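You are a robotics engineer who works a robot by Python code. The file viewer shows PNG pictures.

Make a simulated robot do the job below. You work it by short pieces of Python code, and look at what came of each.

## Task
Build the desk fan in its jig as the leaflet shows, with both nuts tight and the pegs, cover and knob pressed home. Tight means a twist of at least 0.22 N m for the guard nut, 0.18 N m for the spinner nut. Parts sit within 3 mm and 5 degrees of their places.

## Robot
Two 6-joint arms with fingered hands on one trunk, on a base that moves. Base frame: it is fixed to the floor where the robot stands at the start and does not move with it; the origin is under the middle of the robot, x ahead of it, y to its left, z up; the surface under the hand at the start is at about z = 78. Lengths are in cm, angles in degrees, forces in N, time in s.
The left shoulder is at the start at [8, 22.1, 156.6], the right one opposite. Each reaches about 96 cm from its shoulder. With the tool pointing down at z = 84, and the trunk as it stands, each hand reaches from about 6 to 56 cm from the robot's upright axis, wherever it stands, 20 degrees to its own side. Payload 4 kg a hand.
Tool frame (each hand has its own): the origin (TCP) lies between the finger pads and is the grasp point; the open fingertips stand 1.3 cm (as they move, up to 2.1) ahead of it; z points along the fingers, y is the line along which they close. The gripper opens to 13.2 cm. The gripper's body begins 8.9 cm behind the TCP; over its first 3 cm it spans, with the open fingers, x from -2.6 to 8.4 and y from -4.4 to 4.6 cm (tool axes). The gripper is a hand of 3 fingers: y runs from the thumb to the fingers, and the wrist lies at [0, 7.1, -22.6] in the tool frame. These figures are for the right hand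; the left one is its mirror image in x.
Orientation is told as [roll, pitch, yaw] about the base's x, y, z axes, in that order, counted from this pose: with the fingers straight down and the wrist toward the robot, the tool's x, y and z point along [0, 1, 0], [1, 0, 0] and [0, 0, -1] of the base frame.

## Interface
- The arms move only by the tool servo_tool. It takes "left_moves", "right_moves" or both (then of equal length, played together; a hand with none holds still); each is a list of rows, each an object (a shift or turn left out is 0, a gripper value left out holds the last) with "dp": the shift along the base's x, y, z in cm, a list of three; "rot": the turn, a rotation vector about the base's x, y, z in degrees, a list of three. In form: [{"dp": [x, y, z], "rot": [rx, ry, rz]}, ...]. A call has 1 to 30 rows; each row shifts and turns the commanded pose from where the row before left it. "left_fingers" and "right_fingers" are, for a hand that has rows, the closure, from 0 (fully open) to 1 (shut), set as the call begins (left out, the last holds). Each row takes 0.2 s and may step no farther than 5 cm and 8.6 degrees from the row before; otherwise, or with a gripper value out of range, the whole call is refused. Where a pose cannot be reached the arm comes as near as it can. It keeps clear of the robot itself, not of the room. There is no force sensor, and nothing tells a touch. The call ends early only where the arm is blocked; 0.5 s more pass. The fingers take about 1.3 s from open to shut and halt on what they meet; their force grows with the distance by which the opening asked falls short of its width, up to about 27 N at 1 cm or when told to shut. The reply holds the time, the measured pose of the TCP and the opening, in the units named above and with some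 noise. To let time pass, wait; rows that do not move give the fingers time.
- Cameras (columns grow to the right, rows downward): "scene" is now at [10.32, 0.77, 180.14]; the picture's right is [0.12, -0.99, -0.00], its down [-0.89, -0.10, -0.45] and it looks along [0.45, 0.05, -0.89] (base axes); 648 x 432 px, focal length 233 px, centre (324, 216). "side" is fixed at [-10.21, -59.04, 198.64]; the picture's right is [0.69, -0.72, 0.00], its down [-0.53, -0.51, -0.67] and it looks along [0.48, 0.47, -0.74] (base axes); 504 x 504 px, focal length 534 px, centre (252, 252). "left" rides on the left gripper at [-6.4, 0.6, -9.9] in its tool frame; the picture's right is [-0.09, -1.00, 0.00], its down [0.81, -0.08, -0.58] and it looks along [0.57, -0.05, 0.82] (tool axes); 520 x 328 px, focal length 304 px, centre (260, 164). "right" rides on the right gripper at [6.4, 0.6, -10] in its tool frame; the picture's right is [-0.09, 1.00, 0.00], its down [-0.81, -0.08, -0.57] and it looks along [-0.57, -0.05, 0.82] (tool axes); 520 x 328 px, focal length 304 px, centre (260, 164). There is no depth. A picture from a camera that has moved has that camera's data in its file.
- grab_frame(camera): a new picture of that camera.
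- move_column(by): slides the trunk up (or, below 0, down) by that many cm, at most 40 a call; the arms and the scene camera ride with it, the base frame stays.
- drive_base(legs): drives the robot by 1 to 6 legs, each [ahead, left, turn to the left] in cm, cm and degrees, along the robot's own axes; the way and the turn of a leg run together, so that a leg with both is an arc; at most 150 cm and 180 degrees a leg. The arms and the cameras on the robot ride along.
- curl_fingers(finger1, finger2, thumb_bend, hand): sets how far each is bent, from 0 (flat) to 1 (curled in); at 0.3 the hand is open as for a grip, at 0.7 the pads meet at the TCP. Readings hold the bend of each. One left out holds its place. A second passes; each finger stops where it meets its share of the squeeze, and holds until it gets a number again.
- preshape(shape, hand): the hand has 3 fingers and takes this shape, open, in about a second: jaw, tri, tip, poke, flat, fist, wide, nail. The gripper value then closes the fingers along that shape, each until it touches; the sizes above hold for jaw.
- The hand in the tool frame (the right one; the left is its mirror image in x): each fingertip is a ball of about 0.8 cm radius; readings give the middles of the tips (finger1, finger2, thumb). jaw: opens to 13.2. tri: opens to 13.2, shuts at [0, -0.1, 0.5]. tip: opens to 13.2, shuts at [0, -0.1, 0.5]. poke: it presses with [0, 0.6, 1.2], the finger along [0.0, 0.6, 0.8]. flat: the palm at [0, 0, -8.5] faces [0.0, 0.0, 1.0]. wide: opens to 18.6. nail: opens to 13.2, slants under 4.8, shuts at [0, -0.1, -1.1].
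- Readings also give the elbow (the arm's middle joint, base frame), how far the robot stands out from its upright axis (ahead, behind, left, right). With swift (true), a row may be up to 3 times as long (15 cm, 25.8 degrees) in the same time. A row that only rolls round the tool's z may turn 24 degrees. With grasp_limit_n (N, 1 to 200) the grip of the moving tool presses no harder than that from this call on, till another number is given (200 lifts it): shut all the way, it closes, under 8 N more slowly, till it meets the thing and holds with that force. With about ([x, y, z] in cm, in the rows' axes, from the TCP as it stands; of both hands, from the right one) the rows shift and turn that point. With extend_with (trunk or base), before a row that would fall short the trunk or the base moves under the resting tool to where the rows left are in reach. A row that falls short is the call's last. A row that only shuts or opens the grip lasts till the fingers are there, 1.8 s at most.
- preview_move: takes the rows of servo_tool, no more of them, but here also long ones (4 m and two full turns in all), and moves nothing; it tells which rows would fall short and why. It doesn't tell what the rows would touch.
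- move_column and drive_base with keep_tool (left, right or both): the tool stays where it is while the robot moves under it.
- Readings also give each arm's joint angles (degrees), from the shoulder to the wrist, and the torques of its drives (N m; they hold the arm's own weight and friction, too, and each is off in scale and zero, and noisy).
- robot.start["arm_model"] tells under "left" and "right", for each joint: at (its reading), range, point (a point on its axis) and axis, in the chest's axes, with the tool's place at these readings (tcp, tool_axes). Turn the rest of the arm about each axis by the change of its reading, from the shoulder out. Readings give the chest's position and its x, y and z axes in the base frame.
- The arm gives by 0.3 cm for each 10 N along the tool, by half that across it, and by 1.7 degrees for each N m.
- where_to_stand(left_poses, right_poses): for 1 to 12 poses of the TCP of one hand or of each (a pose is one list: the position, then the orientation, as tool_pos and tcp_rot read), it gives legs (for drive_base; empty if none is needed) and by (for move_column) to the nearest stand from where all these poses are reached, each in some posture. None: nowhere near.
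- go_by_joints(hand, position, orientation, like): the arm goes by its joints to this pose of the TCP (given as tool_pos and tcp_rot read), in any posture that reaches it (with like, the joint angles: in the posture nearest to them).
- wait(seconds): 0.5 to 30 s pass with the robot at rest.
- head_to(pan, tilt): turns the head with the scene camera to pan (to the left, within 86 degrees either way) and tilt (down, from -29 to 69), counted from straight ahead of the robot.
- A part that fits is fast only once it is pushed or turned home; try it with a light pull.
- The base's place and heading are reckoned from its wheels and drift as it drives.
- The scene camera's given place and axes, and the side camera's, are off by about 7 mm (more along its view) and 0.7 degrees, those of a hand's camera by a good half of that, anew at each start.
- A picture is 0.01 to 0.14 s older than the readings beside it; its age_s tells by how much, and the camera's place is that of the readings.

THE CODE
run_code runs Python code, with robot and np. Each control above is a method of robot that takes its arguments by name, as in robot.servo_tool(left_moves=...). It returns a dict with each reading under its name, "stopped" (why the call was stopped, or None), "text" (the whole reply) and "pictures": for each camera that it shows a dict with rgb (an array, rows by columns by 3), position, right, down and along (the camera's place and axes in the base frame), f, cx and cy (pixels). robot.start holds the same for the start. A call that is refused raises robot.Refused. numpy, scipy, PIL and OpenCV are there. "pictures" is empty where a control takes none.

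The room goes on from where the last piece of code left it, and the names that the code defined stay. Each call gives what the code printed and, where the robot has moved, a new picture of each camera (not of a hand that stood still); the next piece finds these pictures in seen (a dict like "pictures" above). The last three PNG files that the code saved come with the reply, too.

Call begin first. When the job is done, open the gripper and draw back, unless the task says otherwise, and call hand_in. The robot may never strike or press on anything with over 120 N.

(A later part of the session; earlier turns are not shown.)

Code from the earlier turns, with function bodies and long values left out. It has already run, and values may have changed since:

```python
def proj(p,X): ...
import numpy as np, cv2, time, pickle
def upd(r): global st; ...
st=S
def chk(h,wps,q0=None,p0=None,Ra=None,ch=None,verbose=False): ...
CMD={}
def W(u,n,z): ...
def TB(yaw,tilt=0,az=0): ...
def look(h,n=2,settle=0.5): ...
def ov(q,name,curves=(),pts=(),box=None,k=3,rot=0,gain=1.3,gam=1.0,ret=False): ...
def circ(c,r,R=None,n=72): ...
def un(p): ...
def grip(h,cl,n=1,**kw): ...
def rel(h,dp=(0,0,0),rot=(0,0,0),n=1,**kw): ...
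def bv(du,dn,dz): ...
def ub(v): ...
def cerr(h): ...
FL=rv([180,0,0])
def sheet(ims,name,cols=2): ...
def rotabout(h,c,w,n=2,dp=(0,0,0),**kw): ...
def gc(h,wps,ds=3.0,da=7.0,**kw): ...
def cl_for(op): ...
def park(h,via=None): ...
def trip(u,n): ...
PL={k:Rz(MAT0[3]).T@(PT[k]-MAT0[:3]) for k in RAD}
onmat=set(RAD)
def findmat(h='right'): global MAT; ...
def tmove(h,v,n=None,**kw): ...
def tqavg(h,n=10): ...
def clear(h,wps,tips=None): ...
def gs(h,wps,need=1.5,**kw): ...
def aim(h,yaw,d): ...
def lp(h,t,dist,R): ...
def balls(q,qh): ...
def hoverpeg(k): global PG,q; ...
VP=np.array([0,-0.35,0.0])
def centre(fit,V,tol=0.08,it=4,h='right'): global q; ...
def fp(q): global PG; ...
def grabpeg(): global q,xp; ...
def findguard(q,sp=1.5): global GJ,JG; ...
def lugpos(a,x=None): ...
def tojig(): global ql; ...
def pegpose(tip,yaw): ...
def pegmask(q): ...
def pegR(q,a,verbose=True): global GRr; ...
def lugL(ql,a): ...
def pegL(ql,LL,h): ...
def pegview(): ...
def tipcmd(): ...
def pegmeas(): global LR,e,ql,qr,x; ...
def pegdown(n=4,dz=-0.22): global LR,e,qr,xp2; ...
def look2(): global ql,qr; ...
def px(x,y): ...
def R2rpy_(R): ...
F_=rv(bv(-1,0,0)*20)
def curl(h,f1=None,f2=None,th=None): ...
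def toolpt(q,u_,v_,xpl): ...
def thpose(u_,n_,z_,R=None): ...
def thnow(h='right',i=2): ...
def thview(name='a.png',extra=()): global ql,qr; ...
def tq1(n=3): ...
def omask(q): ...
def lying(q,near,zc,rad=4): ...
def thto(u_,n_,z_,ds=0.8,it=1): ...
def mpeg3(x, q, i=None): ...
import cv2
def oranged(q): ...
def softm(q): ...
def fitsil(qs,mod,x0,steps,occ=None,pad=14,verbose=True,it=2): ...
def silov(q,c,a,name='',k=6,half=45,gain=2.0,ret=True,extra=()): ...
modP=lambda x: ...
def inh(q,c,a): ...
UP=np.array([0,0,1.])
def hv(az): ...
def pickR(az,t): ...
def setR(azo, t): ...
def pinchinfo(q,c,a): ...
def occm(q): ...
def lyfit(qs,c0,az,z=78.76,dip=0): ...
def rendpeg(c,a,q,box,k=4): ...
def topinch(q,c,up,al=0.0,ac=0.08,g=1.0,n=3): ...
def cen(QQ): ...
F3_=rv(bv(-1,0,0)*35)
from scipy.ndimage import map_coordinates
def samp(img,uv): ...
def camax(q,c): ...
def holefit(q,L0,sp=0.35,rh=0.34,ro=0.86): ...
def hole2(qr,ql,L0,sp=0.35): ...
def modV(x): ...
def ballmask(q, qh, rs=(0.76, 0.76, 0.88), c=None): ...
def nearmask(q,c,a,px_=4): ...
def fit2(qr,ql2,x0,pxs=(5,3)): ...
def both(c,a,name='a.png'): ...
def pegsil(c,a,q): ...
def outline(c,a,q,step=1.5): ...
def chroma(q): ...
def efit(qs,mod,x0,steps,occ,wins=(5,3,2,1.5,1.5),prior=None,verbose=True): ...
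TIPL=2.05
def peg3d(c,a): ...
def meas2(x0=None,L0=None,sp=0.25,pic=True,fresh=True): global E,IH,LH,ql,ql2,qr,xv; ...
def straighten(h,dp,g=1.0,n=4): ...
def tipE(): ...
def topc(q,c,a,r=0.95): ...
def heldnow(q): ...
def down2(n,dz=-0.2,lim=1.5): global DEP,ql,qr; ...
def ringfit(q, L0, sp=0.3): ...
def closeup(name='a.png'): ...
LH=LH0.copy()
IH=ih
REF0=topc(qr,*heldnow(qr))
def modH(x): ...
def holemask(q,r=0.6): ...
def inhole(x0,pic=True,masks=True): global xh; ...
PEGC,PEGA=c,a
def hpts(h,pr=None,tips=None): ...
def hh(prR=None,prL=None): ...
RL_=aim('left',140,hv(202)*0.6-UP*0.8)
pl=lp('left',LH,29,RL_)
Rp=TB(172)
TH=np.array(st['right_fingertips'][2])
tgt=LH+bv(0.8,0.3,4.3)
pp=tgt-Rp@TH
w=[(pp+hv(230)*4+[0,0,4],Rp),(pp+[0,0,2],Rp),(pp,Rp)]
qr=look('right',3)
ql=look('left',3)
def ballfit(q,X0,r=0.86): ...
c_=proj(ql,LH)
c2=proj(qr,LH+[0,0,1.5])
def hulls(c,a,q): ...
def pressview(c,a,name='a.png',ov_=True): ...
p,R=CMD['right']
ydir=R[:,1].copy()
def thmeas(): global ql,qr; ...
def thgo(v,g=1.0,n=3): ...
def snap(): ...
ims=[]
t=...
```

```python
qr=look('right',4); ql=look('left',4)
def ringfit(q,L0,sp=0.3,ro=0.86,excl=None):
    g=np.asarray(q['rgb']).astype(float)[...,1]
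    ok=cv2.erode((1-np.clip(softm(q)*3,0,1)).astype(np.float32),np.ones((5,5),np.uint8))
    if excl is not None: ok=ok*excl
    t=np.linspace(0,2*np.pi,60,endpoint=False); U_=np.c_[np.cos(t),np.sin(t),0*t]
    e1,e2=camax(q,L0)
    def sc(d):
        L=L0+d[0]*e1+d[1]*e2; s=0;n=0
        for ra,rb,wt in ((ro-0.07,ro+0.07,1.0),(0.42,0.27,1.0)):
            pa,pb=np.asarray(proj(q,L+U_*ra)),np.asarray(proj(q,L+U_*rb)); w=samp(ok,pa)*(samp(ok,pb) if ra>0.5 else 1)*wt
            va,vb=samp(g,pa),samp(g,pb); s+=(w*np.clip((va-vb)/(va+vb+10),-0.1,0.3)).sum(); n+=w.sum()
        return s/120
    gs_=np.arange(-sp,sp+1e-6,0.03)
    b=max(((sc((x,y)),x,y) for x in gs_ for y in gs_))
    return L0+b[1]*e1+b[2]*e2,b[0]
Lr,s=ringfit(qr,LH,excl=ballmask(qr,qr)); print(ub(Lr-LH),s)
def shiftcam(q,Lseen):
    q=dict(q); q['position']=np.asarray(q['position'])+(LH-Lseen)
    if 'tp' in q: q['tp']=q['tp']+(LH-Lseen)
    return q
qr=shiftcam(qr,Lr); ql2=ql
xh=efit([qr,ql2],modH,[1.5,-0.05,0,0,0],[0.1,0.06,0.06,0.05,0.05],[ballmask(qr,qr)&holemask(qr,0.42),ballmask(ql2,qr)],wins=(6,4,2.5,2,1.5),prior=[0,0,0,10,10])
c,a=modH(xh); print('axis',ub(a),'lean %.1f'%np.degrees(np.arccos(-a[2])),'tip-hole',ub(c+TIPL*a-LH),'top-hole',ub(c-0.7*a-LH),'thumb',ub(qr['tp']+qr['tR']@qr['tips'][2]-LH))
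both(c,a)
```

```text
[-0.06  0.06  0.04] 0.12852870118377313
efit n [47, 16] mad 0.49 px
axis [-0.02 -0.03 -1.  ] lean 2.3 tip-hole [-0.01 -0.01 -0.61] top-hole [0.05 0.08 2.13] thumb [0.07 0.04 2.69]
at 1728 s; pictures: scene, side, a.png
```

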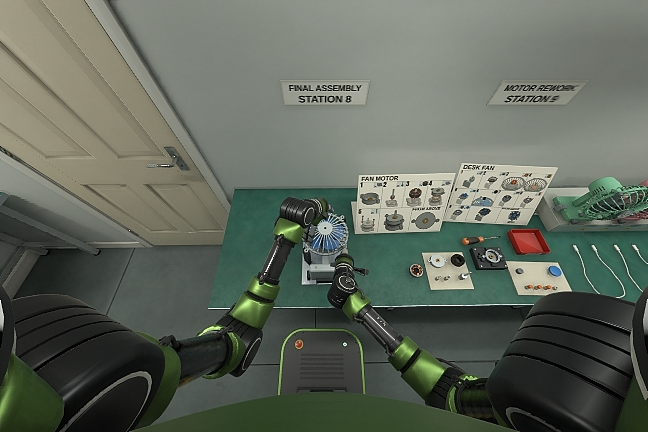

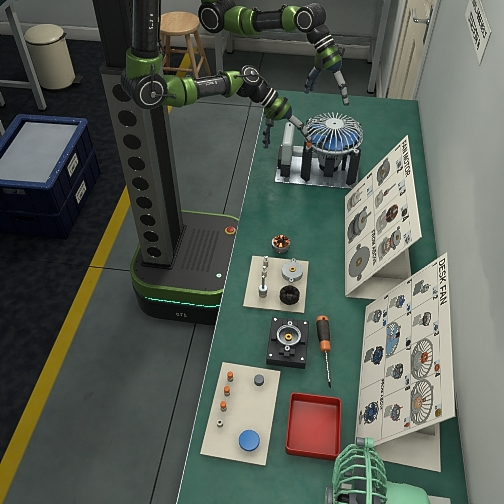

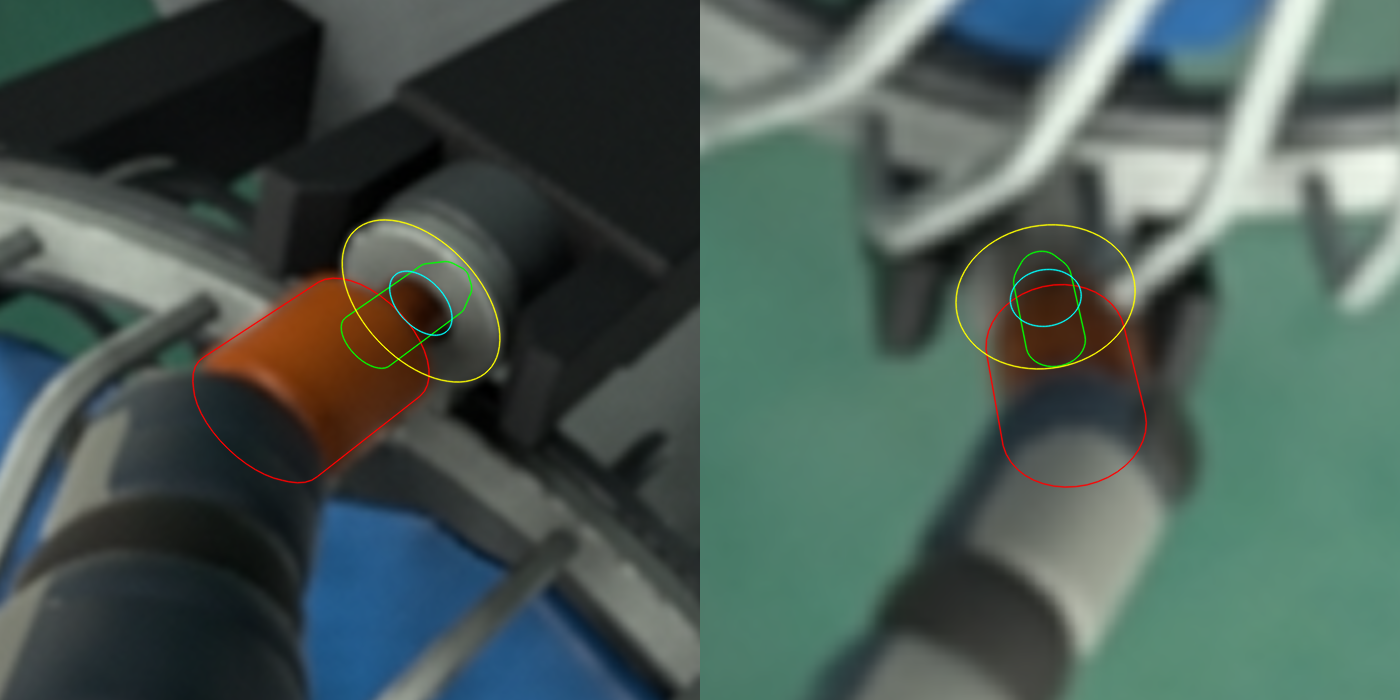

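```python
OFF=LH-Lr; OFF[2]=0
def press(n,dz=-0.22,fmax=25,keep=(0,0)):
    ims=[]; t=thmeas()+OFF
    for i in range(n):
        d=(LH+bv(keep[0],keep[1],0)-t)*0.6; d[2]=dz
        rel('right',dp=d,n=3)
        f=tq1(3); t=thmeas()+OFF
        print(ub(t-LH),'F',f[:3],st['right_fingertips'][2],st['right_bend'][2],'cerr',cerr('right')[:3]); ims.append(snap())
        if -f[2]>fmax: break
    sheet(ims,'b.png',4)
press(4,keep=(0.03,0.0))
```

```text
[0.13 0.07 2.72] F [ 0.1 -0.6 -3.9] [0.0, -7.47, 0.31] 0.31 cerr [ 0.02 -0.05  0.09]
[0.03 0.01 2.63] F [-0.4  0.8 -4.8] [0.07, -7.47, 0.46] 0.22 cerr [ 0.08 -0.12  0.3 ]
[0.02 0.02 2.39] F [-0.2  0.1 -6.9] [0.02, -7.52, 0.45] 0.29 cerr [-0.11 -0.18  0.26]
[-0.01 -0.06  2.14] F [ 0.5 -0.5 -7.2] [-0.03, -7.44, 0.45] 0.3 cerr [-0.   -0.14  0.09]
at 1743 s; pictures: scene, right, side, b.png
```

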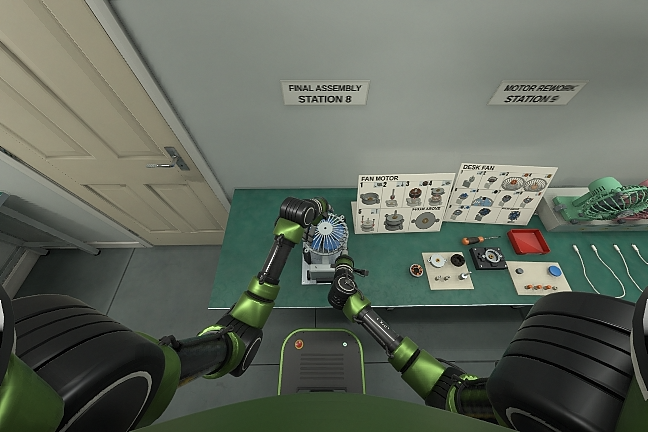

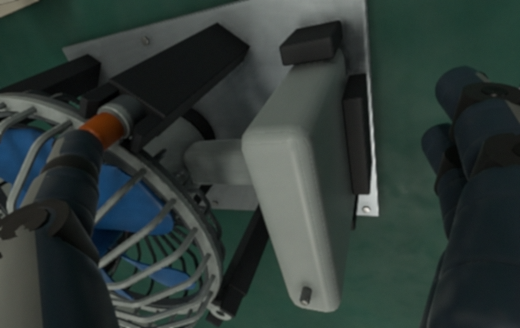

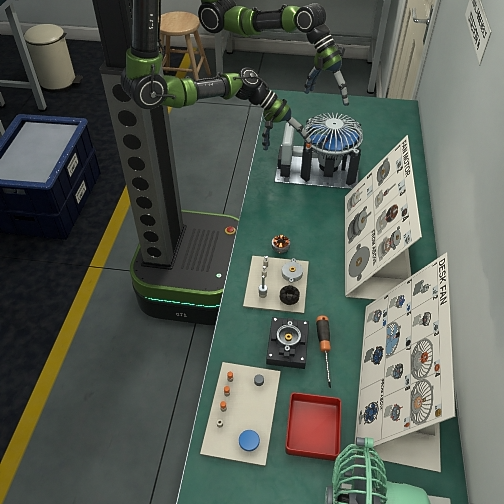

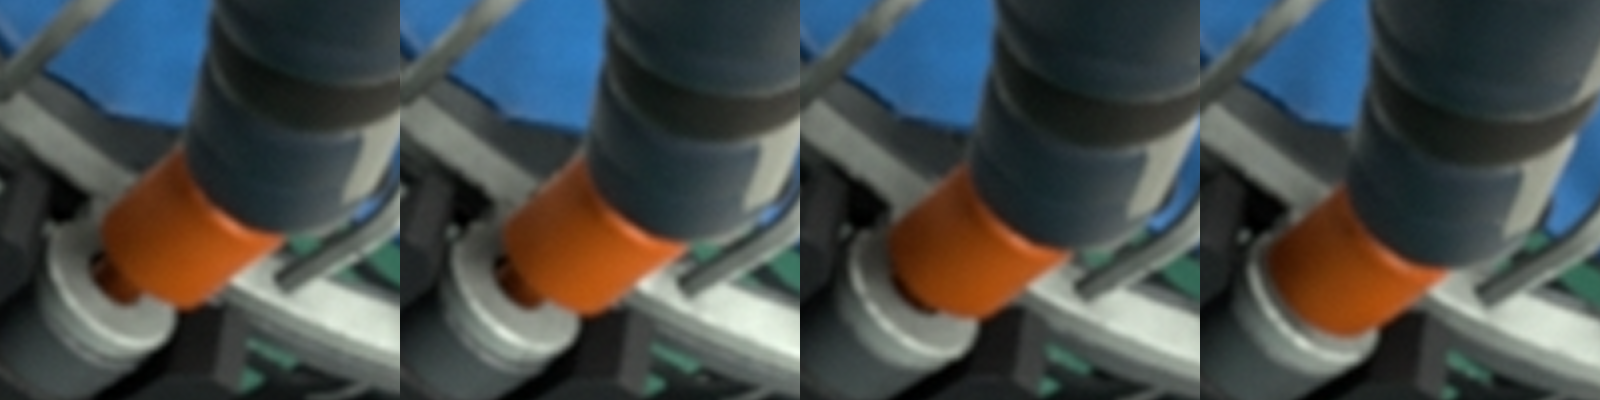

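```python
press(4,dz=-0.2,fmax=15)
```

```text
[0.15 0.08 1.75] F [ 0.7 -1.5 -4.4] [-0.08, -7.5, 0.39] 0.3 cerr [ 0.07  0.02 -0.03]
[-0.1   0.21  1.75] F [ 0.2  0.2 -5.4] [-0.03, -7.55, 0.39] 0.27 cerr [ 0.03 -0.01  0.09]
[ 0.01 -0.1   1.68] F [-1.   3.9 -8.9] [0.04, -7.61, 0.48] 0.25 cerr [ 0.06 -0.01  0.32]
[-0.05  0.07  1.8 ] F [  0.3   2.2 -11.9] [0.07, -7.51, 0.37] 0.31 cerr [0.14 0.12 0.45]
at 1758 s; pictures: scene, right, side, b.png
```

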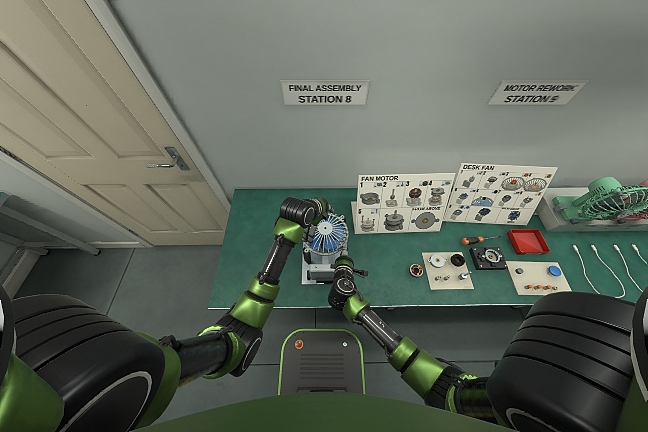

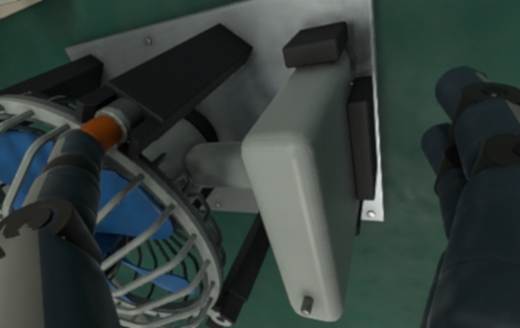

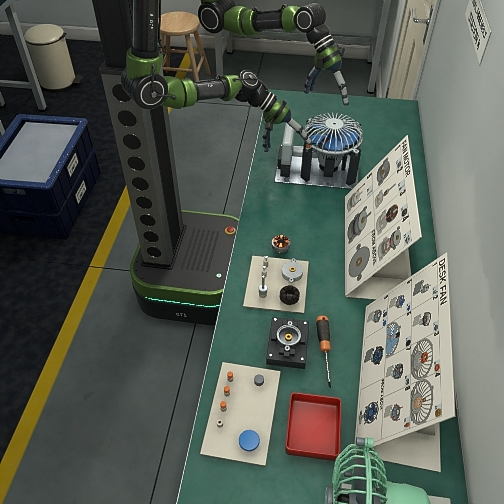

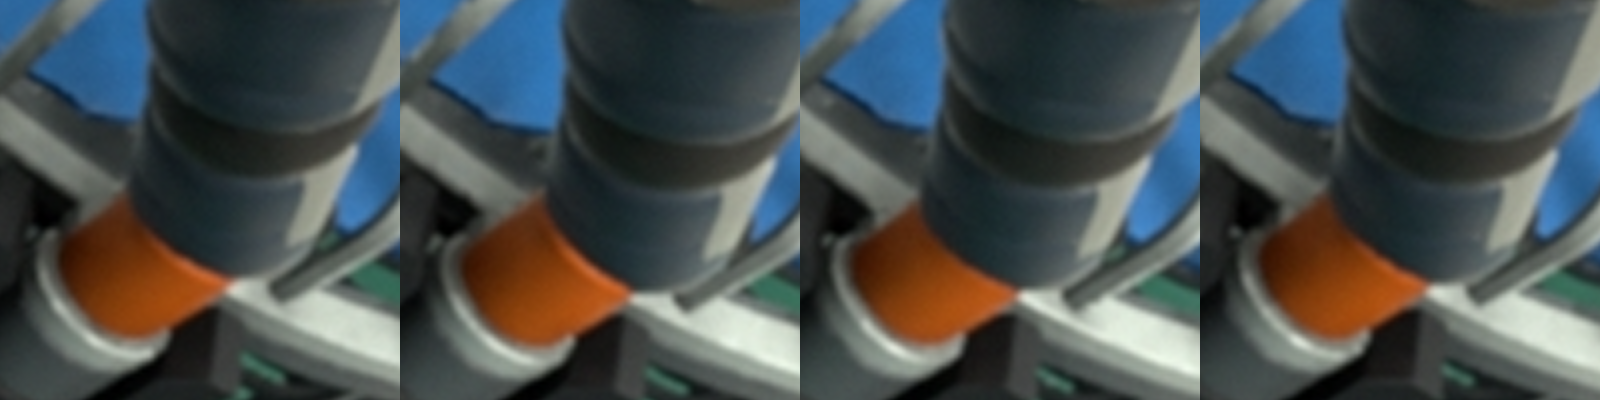

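```python
QP=qr; QPL=ql
rel('right',dp=[0,0,0.8],n=3)
t=thmeas(); s1=snap(); QP2=qr; QPL2=ql
rel('right',dp=[0,0,4],n=4)
Rv=aim('right',150,hv(50)*0.95-UP*0.3); pv=lp('right',LH+[0,0,0.3],19,Rv)
w=[(pv+[0,0,5],Rv),(pv,Rv)]
print(un(pv),chk('right',w),clear('right',w),hh((pv,Rv)))
gs('right',w,need=0.8)
qr=look('right',4); ql=look('left',3)
c2=proj(qr,LH)
ov(qr,'a.png',curves=[circ(LH,0.86)],box=(int(c2[0])-70,int(c2[1])-60,int(c2[0])+70,int(c2[1])+60),k=7,gain=1.8,rot=2)
c_=proj(QPL,LH)
sheet([ov(QQ,'',box=(int(c_[0])-40,int(c_[1])-40,int(c_[0])+40,int(c_[1])+40),k=7,gain=1.4,ret=True,rot=2,curves=[circ(LH,0.86)]) for QQ in (QPL,QPL2,ql)],'b.png',3)
```

```text
[97.28 30.03 94.37] (np.float64(0.0), np.float64(35.0), array([-20., -27.,   0., 102., -61., -33., -65.])) -0.4 15.7
Traceback (most recent call last):
  File "code278", line 8, in <module>
    gs('right',w,need=0.8)
    ~~^^^^^^^^^^^^^^^^^^^^
RuntimeError: clearance -0.4
at 1762 s; pictures: scene, right, side
```

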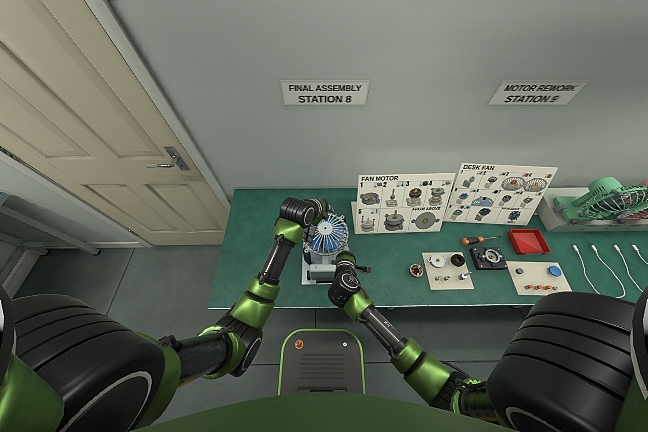

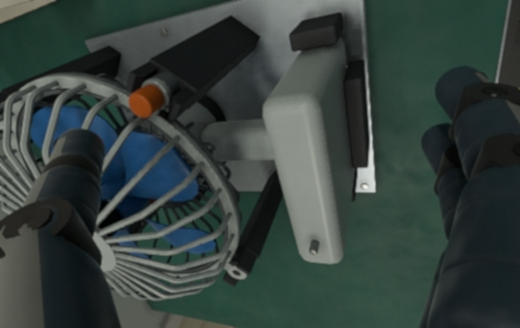

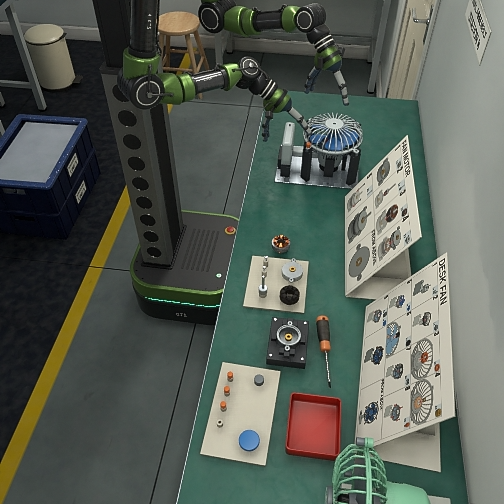

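```python
for dist in (22,24,26):
    pv=lp('right',LH+[0,0,0.3],dist,Rv)
    w=[(CMD['right'][0]+[0,0,3]+hv(230)*4,CMD['right'][1]),(pv+[0,0,6],Rv),(pv,Rv)]
    print(dist,un(pv),chk('right',w),clear('right',w))
    if clear('right',w)>0.9: break
gs('right',w,need=0.8)
qr=look('right',4); ql=look('left',3)
c2=proj(qr,LH)
ov(qr,'a.png',curves=[circ(LH,0.86)],box=(int(c2[0])-60,int(c2[1])-50,int(c2[0])+60,int(c2[1])+50),k=8,gain=1.8,rot=2)
c_=proj(QPL,LH)
sheet([ov(QQ,'',box=(int(c_[0])-40,int(c_[1])-40,int(c_[0])+40,int(c_[1])+40),k=7,gain=1.4,ret=True,rot=2,curves=[circ(LH,0.86)]) for QQ in (QPL,QPL2,ql)],'b.png',3)
```

```text
22 [95.44 27.84 95.28] (np.float64(0.0), np.float64(29.0), array([-17., -31.,   0., 106., -60., -30., -68.])) 1.9
at 1766 s; pictures: scene, right, side, a.png, b.png
```

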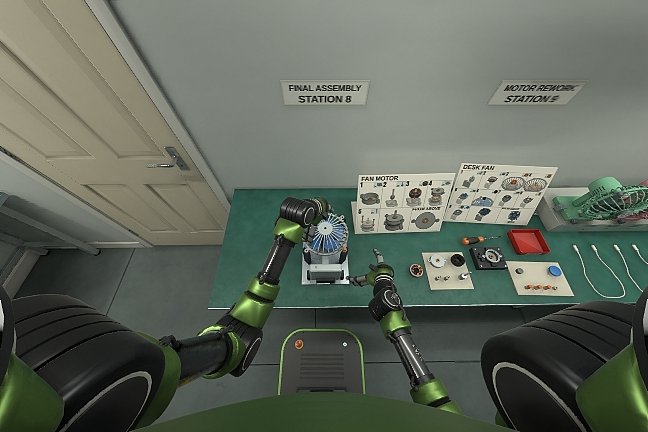

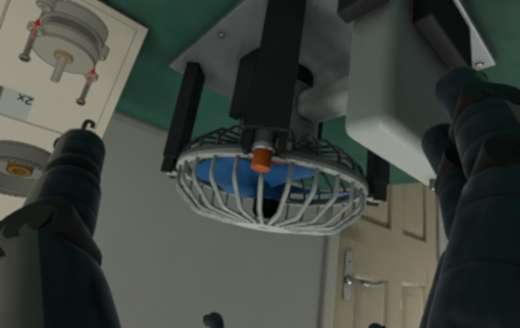

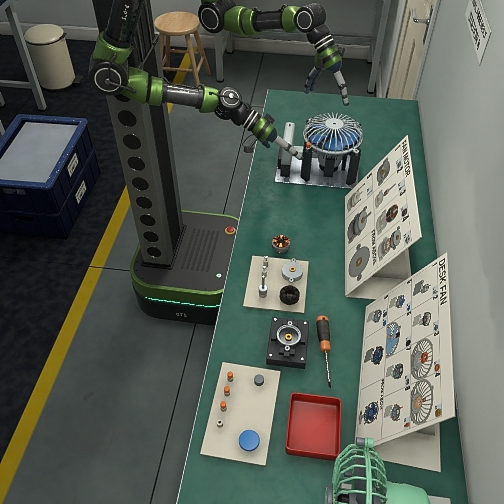

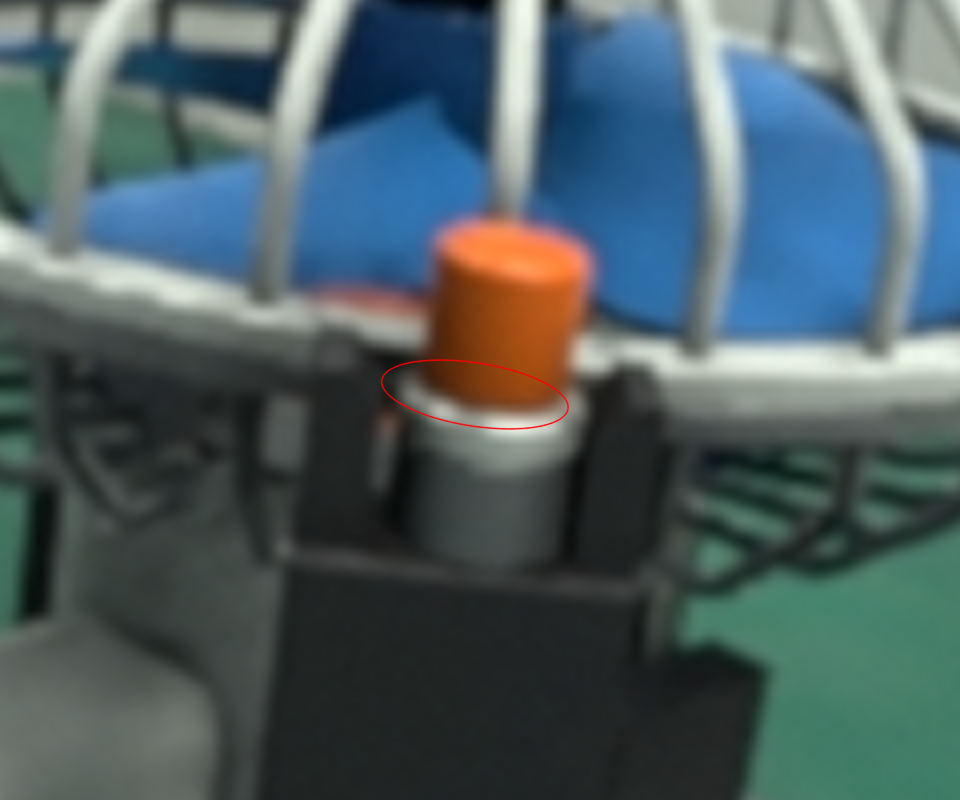

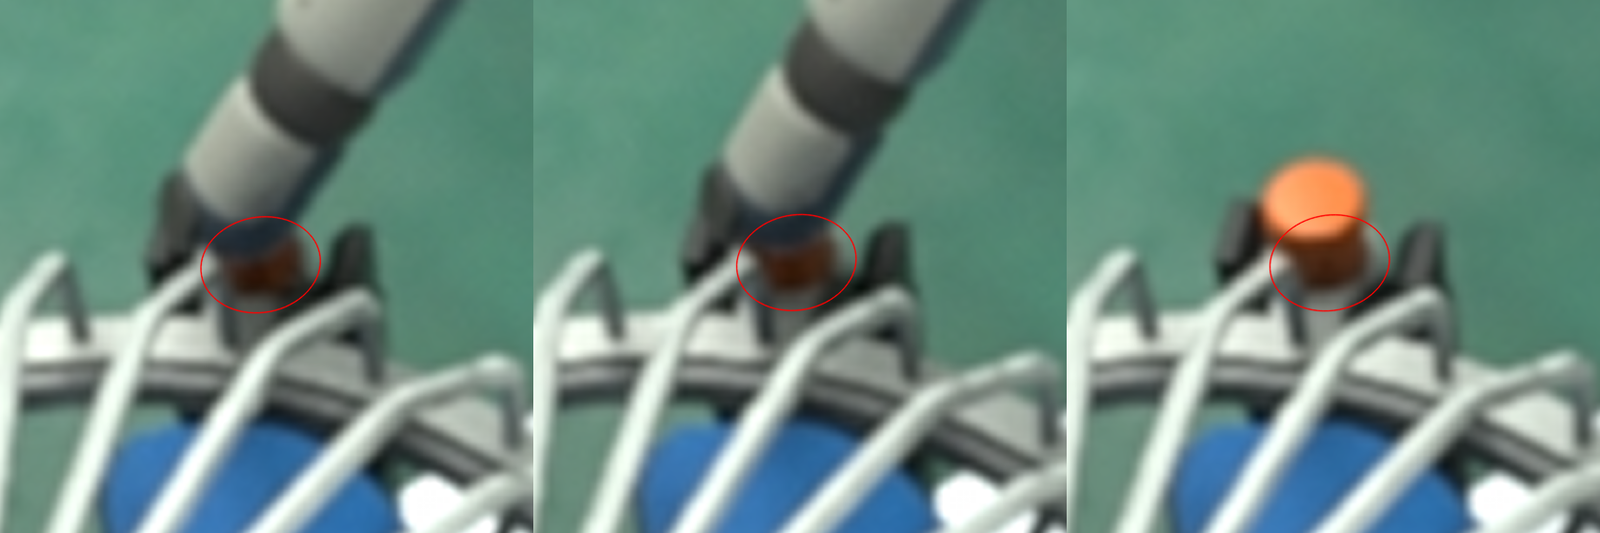

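```python
print(VP,onmat,[ (k,np.round(v,2)) for k,v in PL.items()] if isinstance(PL,dict) else PL)
import dis,io
def brief(f):
    out=[]
    for i in dis.get_instructions(f):
        if i.opname.startswith(('LOAD_GLOBAL','LOAD_CONST','LOAD_FAST','LOAD_ATTR','STORE','LOAD_SMALL','BINARY_OP','CALL','RETURN','LOAD_DEREF','UNARY')):
            out.append({'STORE_FAST':'=>','STORE_GLOBAL':'=>>'}.get(i.opname,'')+(str(i.argrepr).replace(' + NULL|self','').replace(' + NULL','') if i.argrepr else (str(i.arg) if 'SMALL' in i.opname else i.opname[:4].lower())))
    print(f.__name__,':',' '.join(out))
for f in (hoverpeg,grabpeg,centre,findmat,tojig,park,trip): brief(f)
bu,bn=un(np.r_[st['robot x, y, heading'][:2],0])[:2]
def reach(h,wps,u_,n_,dz=0,q0=None):
    off=bv(bu-u_,bn-n_,-dz); return chk(h,[(p+off,R) for p,R in wps])
def ikat(h,p,R,u_,n_,dz=0):
    off=bv(bu-u_,bn-n_,-dz); p0,R0=CMD[h]
    return p+off
```

```text
[ 0.   -0.35  0.  ] {'peg2', 'peg3', 'knob', 'peg4', 'cover'} [('peg1', array([-4.51,  4.45,  2.75])), ('peg2', array([-0.51,  4.47,  2.79])), ('peg3', array([3.5 , 4.44, 2.75])), ('peg4', array([7.51, 4.42, 2.74])), ('cover', array([-7.51, -3.04,  1.6 ])), ('gnut', array([ 0.06, -1.76,  1.4 ])), ('spacer', array([6.07, 1.01, 0.93])), ('knob', array([ 8.09, -2.68,  1.53])), ('spin', array([-8.47,  3.3 ,  1.39]))]
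hoverpeg : partpos k call =>>PG grip 'right' cl_for 1.9 call 1 5 ('n', 'grasp_limit_n') call gc 'right' PG (0, 0, 7) + RP PG (0, 0, 3.2) + RP call look 'right' 2 ('n',) call =>>q fitpeg q PG call =>>PG place_tool 'right' q PG VP (0, 0, 1.7) - RP 2 ('n',) call look 'right' 2 ('n',) call =>>q fitpeg q PG call =>>PG None
grabpeg : tmove 'right' FL q 'tR' T @ PG q 'tp' - @ VP - (0.6, 0.6, 1) * 3 ('n',) call centre fp VP call grip 'right' 1.0 8 5 ('n', 'grasp_limit_n') call look 'right' 3 ('n',) call =>>q ucam q call =>u search orangeonly u call mpeg np r_ VP 0 0 (0.15, 0.15, 0.15, 4, 4) tipmask q 0.8 call 300 ('masks', 'n') call =>>xp print 'held' xp q 'tips' call None
centre : range it call =>i look h 2 ('n',) call =>>q fit q call =>x FL q 'tR' T @ x None 3 q 'tp' - @ V - =>v np abs v None 2 call max call tol abs v 2 call 0.12 x retu tmove h, v np linalg norm v call 0.5 0.75 1.0 * None ('n',) call x retu
findmat : TB 95 call =>R lookpose h MAT None 3 26 R call =>p gc h, p (0, 0, 6) + TB 100 5 call p, R 4 8 ('ds', 'da') call look h 2 call =>q fmask q call =>m coarse q mmat MAT None 4 (2.5, 2.5, 0, 2) m call =>x search q mmat x np array (0.3, 0.3, 0, 0.5) call m 100 (1, 1, 0.08, 2) ('masks', 'n', 'prior') call =>>MAT print 'mat' un MAT call round MAT 3 2 call call q retu
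tojig : trip 108 -11 call aim 'left' -130 bv -0.6 0.8 -1.1 call call =>R gc 'left' lp 'left' np r_ JG None 2 93 32 R call R call look 'left' 3 ('n',) call =>>ql findguard ql call None
park : h 'left' 1 -1 =>s_ Rz st 'robot x, y, heading' 2 call T s_ unar 112 * 18 call @ =>R gc h, via BW 44 s_ 25 * 110 call R + 4 8 ('ds', 'da') call None
trip : drive_to u, n call upd robot wait 0.5 ('seconds',) call call sync call None
at 1766 s; pictures: none, as the robot has not moved
```

```python
def yawpath(y0,y1,p,step=60,tilt=F_):
    n=max(1,int(np.ceil(abs(y1-y0)/step))); return [(p,(tilt if 0<k<n else np.eye(3))@TB(y0+(y1-y0)*k/n)) for k in range(0,n+1)]
for lug,yaw in ((315,-155),(315,205),(315,65),(45,115),(45,-25),(135,-115),(135,245),(135,25)):
    L=lugpos(lug); out=[]
    for (su,sn,dz) in ((110,-11,0),(120,-11,0),(130,-8,0),(120,-4,0),(130,-4,0),(110,-4,0),(120,-4,-8),(130,-4,-8)):
        off=bv(bu-su,bn-sn,-dz)
        pm=W(bu-22,28,96)
        w=yawpath(150,yaw,pm)+[(L+[0,0,7]+off,TB(yaw)),(L+[0,0,2]+off,TB(yaw))]
        c=chk('right',w); c2=chk('right',w[-2:],q0=chk('right',w[:-1])[2],p0=w[-2][0],Ra=w[-2][1])
        out.append((su,sn,dz,float(c[0]),float(c2[0]),float(c2[1]),int(c2[2][5]),int(c2[2][6])))
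    print(lug,yaw,out)
```

```text
315 -155 [(110, -11, 0, 0.0, 0.0, 6.4, -46, 164), (120, -11, 0, 0.0, 0.0, 19.9, -50, 149), (130, -8, 0, 0.0, 0.0, 32.8, -56, 135), (120, -4, 0, 0.0, 0.0, 18.5, -53, 150), (130, -4, 0, 0.0, 0.0, 33.1, -58, 135), (110, -4, 0, 0.0, 0.0, 3.2, -49, 167), (120, -4, -8, 0.0, 0.0, 14.6, -66, 155), (130, -4, -8, 0.0, 0.0, 27.4, -70, 141)]
315 205 [(110, -11, 0, 6.51, 4.28, 0.0, -43, -172), (120, -11, 0, 7.05, 7.01, 0.0, -42, -172), (130, -8, 0, 9.81, 9.81, 0.0, -39, -172), (120, -4, 0, 6.73, 6.72, 0.0, -45, -172), (130, -4, 0, 9.8, 9.8, 0.0, -40, -172), (110, -4, 0, 6.51, 3.71, 0.0, -47, -172), (120, -4, -8, 7.36, 7.36, 0.0, -58, -172), (130, -4, -8, 10.64, 10.64, 0.0, -53, -172)]
315 65 [(110, -11, 0, 0.91, 0.91, 9.8, -90, -38), (120, -11, 0, 0.0, 0.0, 8.9, -94, -50), (130, -8, 0, 0.0, 0.0, 9.8, -97, -63), (120, -4, 0, 0.18, 0.0, 0.8, -106, -56), (130, -4, 0, 0.0, 0.0, 6.7, -101, -66), (110, -4, 0, 1.33, 0.81, 0.0, -108, -44), (120, -4, -8, 3.44, 3.44, 0.0, -115, -65), (130, -4, -8, 1.2, 1.2, 0.0, -112, -75)]
45 115 [(110, -11, 0, 1.83, 1.83, 10.1, -71, -62), (120, -11, 0, 0.0, 0.0, 27.7, -78, -77), (130, -8, 0, 0.0, 0.0, 27.3, -81, -90), (120, -4, 0, 0.0, 0.0, 19.8, -88, -81), (130, -4, 0, 0.0, 0.0, 24.3, -84, -91), (110, -4, 0, 0.0, 0.0, 19.5, -86, -68), (120, -4, -8, 0.0, 0.0, 9.9, -99, -90), (130, -4, -8, 0.0, 0.0, 14.3, -95, -100)]
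45 -25 [(110, -11, 0, 4.34, 3.63, 10.1, -83, 40), (120, -11, 0, 4.34, 1.82, 10.1, -90, 34), (130, -8, 0, 4.34, 0.89, 0.0, -106, 31), (120, -4, 0, 4.34, 0.14, 0.0, -106, 43), (130, -4, 0, 4.34, 2.82, 0.0, -113, 35), (110, -4, 0, 4.34, 0.31, 10.1, -88, 43), (120, -4, -8, 5.11, 4.65, 0.0, -115, 53), (130, -4, -8, 6.95, 6.95, 0.0, -115, 44)]
135 -115 [(110, -11, 0, 0.0, 0.0, 27.9, -56, 140), (120, -11, 0, 0.0, 0.0, 39.9, -63, 128), (130, -8, 0, 0.0, 0.0, 37.2, -71, 114), (120, -4, 0, 0.0, 0.0, 35.7, -61, 132), (130, -4, 0, 0.0, 0.0, 34.6, -70, 114), (110, -4, 0, 0.0, 0.0, 21.1, -55, 148), (120, -4, -8, 0.0, 0.0, 26.5, -72, 139), (130, -4, -8, 0.0, 0.0, 22.7, -81, 122)]
135 245 [(110, -11, 0, 14.16, 8.7, 0.0, -42, -172), (120, -11, 0, 14.16, 10.97, 0.0, -37, -172), (130, -8, 0, 14.16, 12.75, 0.0, -30, -172), (120, -4, 0, 14.16, 9.19, 0.0, -39, -172), (130, -4, 0, 14.16, 11.66, 0.0, -31, -172), (110, -4, 0, 14.16, 7.02, 0.0, -44, -172), (120, -4, -8, 14.16, 10.04, 0.0, -51, -172), (130, -4, -8, 14.16, 12.57, 0.0, -41, -172)]
135 25 [(110, -11, 0, 5.95, 3.43, 0.0, -115, 12), (120, -11, 0, 6.31, 6.31, 0.0, -115, 2), (130, -8, 0, 6.58, 6.58, 0.0, -115, -11), (120, -4, 0, 6.66, 6.66, 0.0, -115, 8), (130, -4, 0, 6.6, 6.6, 0.0, -115, -9), (110, -4, 0, 6.15, 5.71, 0.0, -115, 19), (120, -4, -8, 9.96, 9.96, 0.0, -115, 9), (130, -4, -8, 9.72, 9.72, 0.0, -115, -11)]
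at 1766 s; pictures: none, as the robot has not moved
```

```python
LH225=LH.copy()
pq=W(134,36,98)
pL,RL_=CMD['left']
gs('left',[(pL+[0,0,1],RL_),(pq+[0,0,7],RL_),(pq,F_@TB(70)),(pq,F3_@TB(0)),(pq,F3_@TB(-70)),(pq,TB(-120))],need=1.5)
park('left',[])
park('right',[(CMD['right'][0]+[0,0,8]+hv(230)*3,CMD['right'][1])])
trip(34,-12)
q=findmat()
```

```text
base u,n [ 35.45 -12.66] -54.8
Traceback (most recent call last):
  File "code282", line 8, in <module>
    q=findmat()
  File "code259", line 2, in samp
    def samp(img,uv): return map_coordinates(img,[uv[:,1]-0.5,uv[:,0]-0.5],order=1,mode='nearest')
                             ~~~~~~~~~~~~~~~^^^^^^^^^^^^^^^^^^^^^^^^^^^^^^^^^^^^^^^^^^^^^^^^^^^^^^
RuntimeError: invalid shape for coordinate array
at 1788 s; pictures: scene, right, left, side
```

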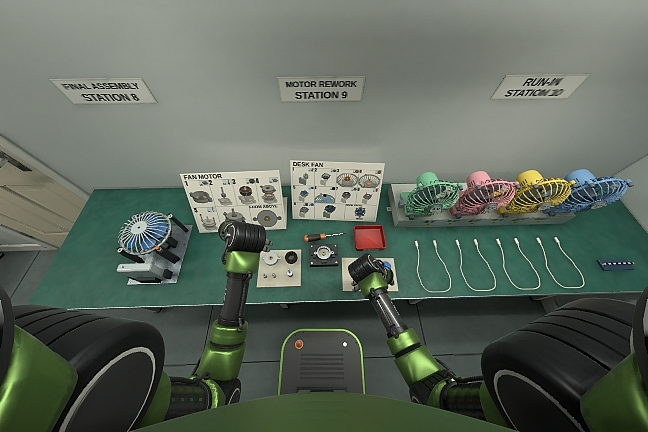

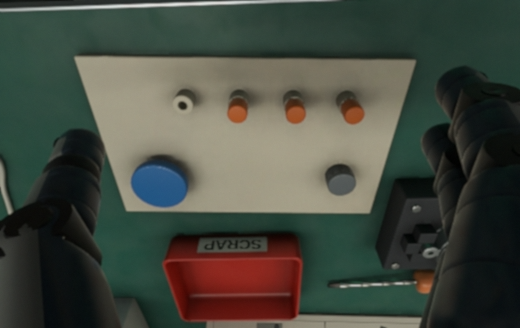

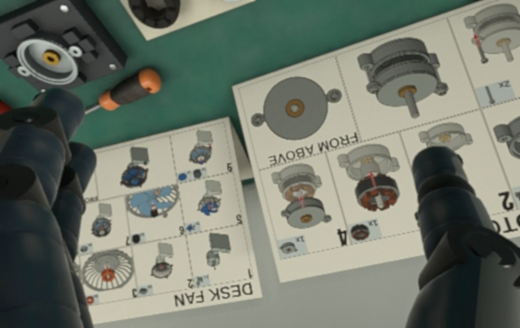

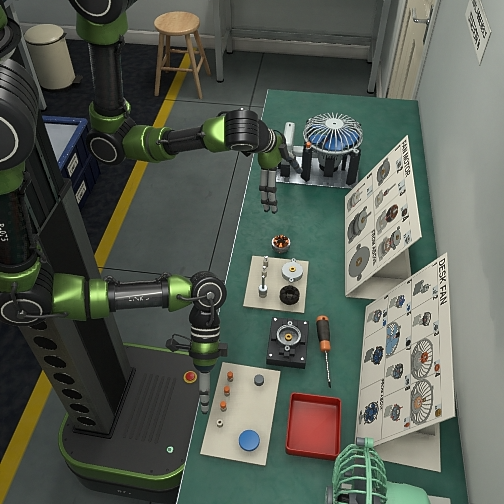

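```python
import types
new={'px','curl','thpose','thnow','thview','tq1','omask','lying','thto','mpeg3','pegsil','rendpeg','oranged','softm','fitsil','silov','lyfit','inh','hv','pickR','setR','pinchinfo','occm','topinch','cen','samp','camax','holefit','hole2','modV','ballmask','nearmask','fit2','both','peg3d','outline','chroma','efit','meas2','straighten','tipE','topc','heldnow','down2','ringfit','closeup','modH','holemask','inhole','hpts','hh','hulls','pressview','thmeas','thgo','snap','shiftcam','press','brief','reach','yawpath','toolpt','R2rpy_','ballfit','modP','ikat',
 'TH','RD','PF','PC','UP','E','IH','LH','OFF','DEP','DP','F_','F3_','Tt','Ff','TIPL','PINR','THO','REF0','REFL','QL2','QP','QH','Rk','Rs','Rv','Rp','Rg','feat','names','res','inw','a0','c0'}
def allnames(c):
    s=set(c.co_names)
    for k in c.co_consts:
        if isinstance(k,types.CodeType): s|=allnames(k)
    return s
for n,f in list(globals().items()):
    if isinstance(f,types.FunctionType) and f.__globals__ is globals() and n not in new:
        s=allnames(f.__code__)&new
        if s: print(n,f.__code__.co_filename,s)
for n,f in list(globals().items()):
    if isinstance(f,types.FunctionType) and f.__globals__ is globals() and n not in new and 'samp' in allnames(f.__code__): brief(f)
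```

```text
edgefit <string> {'samp'}
escore <string> {'samp'}
unroll code80 {'samp'}
edgefit : np array x0 float call x, x copy call x0 rng =>r data enumerate qs call i, q model x, q i call P_, Tn len P_ call 0 proj q, P_ call =>uv proj q, P_ Tn 0.01 * + call uv - =>t t np linalg norm t 1 True ('axis', 'keepdims') call 1e-12 + /= =>t np stack t None None 1 unar t None None 0 1 call =>nr np arange r unar 0.5 - r 0.51 + 0.25 call =>s prep q call =>im np mean (-1, 0, 1) o =>o samp im uv None None None nr None None None s None None None None * + t None None None o * + call =>o 0 call =>V np linalg norm V None None 4 None V None None None -4 - 2 ('axis',) call =>G s 2 -2 =>ss G np exp -0.5 ss r 1.2 * / 2 ** * call * =>Gw Gw argmax 1 call =>j np arange len j call call =>ar range 4 call =>_ np clip j 1 - 0 len ss call 1 - call =>jl np clip j 1 + 0 len ss call 1 - call =>jr np where G ar jl np maximum G ar j G ar jr call jl np where G ar jr G ar j jr j call call =>j j 0 j len ss call 1 - & G ar j thr & uv None None 0 2 & uv None None 0 2 q 'cx' * 2 - & uv None None 1 2 & uv None None 1 2 q 'cy' * 2 - & =>ok masks masks, i ok masks, i np clip uv None None 1 0 327 call astype int call np clip uv None None 0 0 519 call astype int call 0 &= =>ok np clip j 1 len ss call 2 - call =>j G ar j 1 - G ar j G ar j 1 + =>c =>b =>a ss j 0.25 np clip 0.5 a c - * a 2 b * - c + 1e-09 - / -1 1 call * + =>off data append i, q ok uv nr off None None None * + nr np sqrt np clip b 15 / 0 1 call call call data model prior x0 <code object f at 0x55f19e735be0, file "<string>", line 32> =>f least_squares f x 'cauchy' fs max 1 r 1.5 / call * 20 ('loss', 'f_scale', 'max_nfev') call =>s s x =>x verbose print 'n' data d =>d int d 2 sum call call =>d 'mad' np round np median np abs s fun call call 2 call '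 ' ('end',) call x retu =>o =>d
escore : proj q, P_ call =>uv proj q, P_ Tn 0.01 * + call uv - t, t np linalg norm t 1 True ('axis', 'keepdims') call 1e-12 + /= =>t np stack t None None 1 unar t None None 0 1 call =>nr uv None None 0 2 uv None None 0 517 & uv None None 1 2 & uv None None 1 325 & =>ok mask ok, mask np clip uv None None 1 0 327 call astype int call np clip uv None None 0 0 519 call astype int call 0 &= =>ok prep q call =>im np linalg norm samp im, uv nr, w * + call samp im, uv nr, w * - call - 1 ('axis',) call =>g np minimum g, w 2 25 80 call ok sum call retu
unroll : rv x 3 x 4 0 call =>R np radians np arange a 0 a 1 0.1 + 0.5 call call =>A np linspace h 24 INTRINSIC_LIST_TO_TUPLE call =>H np stack r np cos A call None * np ones (24, 1) call * r np sin A call None * np ones (24, 1) call * H None None None unar np ones_like A call None * -1 call R T @ x None 3 + =>P_ samp np asarray u 'rgb' np float32 call proj u, P_ call call retu
at 1788 s; pictures: none, as the robot has not moved
```

```python
def samp(img,uv):
    uv=np.asarray(uv); co=[uv[...,1].ravel()-0.5,uv[...,0].ravel()-0.5]
    if img.ndim==2: return map_coordinates(img,co,order=1,mode='nearest').reshape(uv.shape[:-1])
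    return np.stack([map_coordinates(img[...,k],co,order=1,mode='nearest') for k in range(img.shape[2])],-1).reshape(uv.shape[:-1]+(img.shape[2],))
q=findmat()
hoverpeg('peg2')
def sleevemask(q,top):
    m=np.ones((328,520),np.uint8)
    for dz in (-1.5,-2.0,-2.7):
        uv=np.asarray(proj(q,circ(top+[0,0,dz],0.5))); cv2.fillConvexPoly(m,np.round(uv).astype(np.int32),0)
    return m>0
silov(q,PG-[0,0,0.7],-UP,'a.png',half=70,k=5,ret=False,extra=balls(q,q))
print(q['tR'].T@(PG-q['tp']),q['tips'])
```

```text
n [234] mad 0.17 mat [14.04 28.36 78.83] 35.13
grip 0.856 open 1.85 [[1.21, 1.76, 0.43], [-1.18, 1.76, 0.52], [-0.03, -1.91, 0.42]] [0.65, 0.64, 0.64]
n [42] mad 0.17 [13.66 23.82 81.62] in hand [-0.15  0.02 -3.18] [-0.03 -0.21 -0.11 -0.01 -0.22 -0.  ]
n [38] mad 0.15 [13.66 23.76 81.6 ] in hand [ 0.02 -0.37 -1.61] [ 0.03 -0.22 -0.1  -0.01 -0.37  0.02]
[0.02 0.37 1.61] [[ 1.21  1.76  0.43]
 [-1.18  1.76  0.52]
 [-0.03 -1.91  0.42]]
at 1797 s; pictures: scene, right, side, a.png
```

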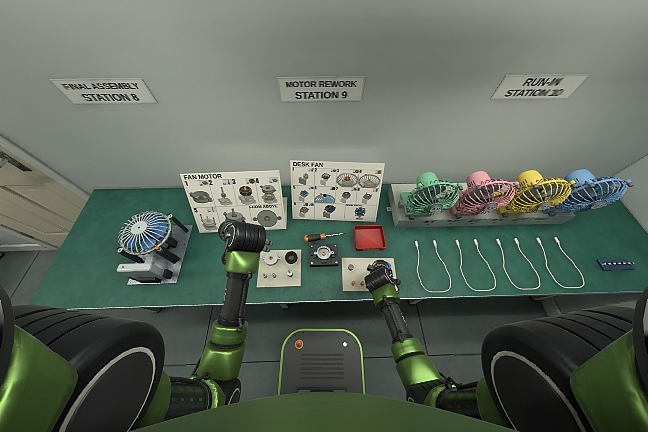

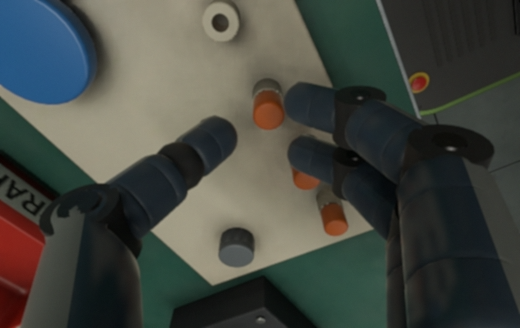

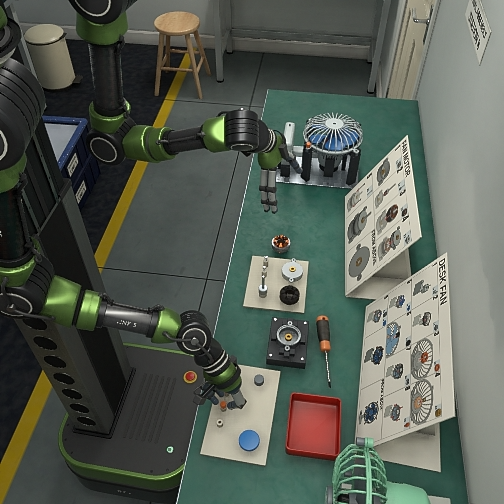

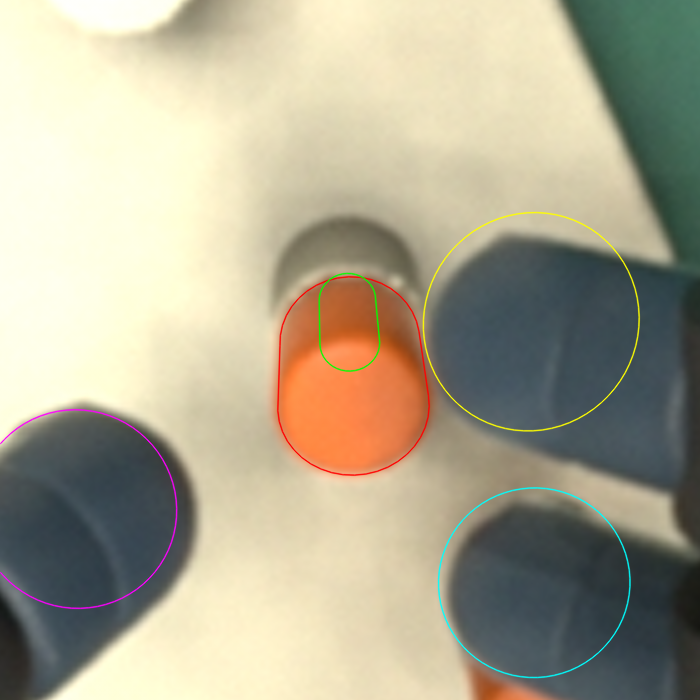

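```python
VP=np.array([-0.04,-0.40,0.0])
def grab3(op=0.42):
    global q,IH,REF0
    tmove('right',(FL@(q['tR'].T@(PG-q['tp']))-VP)*[0.6,0.6,1],n=3)
    centre(fp,VP)
    q0=q
    grip('right',cl_for(op),8,grasp_limit_n=5)
    upd(robot.wait(seconds=1.0)); print(st['right_fingertips'],st['right_opening'])
    q=look('right',3)
    sheet([silov(QQ,QQ['tp']+QQ['tR']@(FL@VP)-[0,0,0.7],-UP,half=60,k=5,extra=balls(QQ,QQ),gain=1.5) for QQ in (q0,q)],'a.png',2)
grab3()
```

```text
n [39] mad 0.29 [13.69 23.93 81.77] in hand [ 0.1  -0.43 -0.07] [ 0.09  0.16  0.12 -0.01 -0.37  0.02]
n [39] mad 0.14 [13.63 23.86 81.71] in hand [-0.01 -0.44 -0.04] [ 0.05  0.03  0.07 -0.01 -0.37  0.02]
grip 0.968 open 0.57 [[1.22, 1.1, 0.53], [-1.28, 1.14, 0.55], [-0.02, -1.06, 0.43]] [0.69, 0.68, 0.69]
[[1.22, 1.1, 0.53], [-1.28, 1.14, 0.55], [-0.02, -1.06, 0.43]] 0.57
at 1803 s; pictures: scene, right, side, a.png
```

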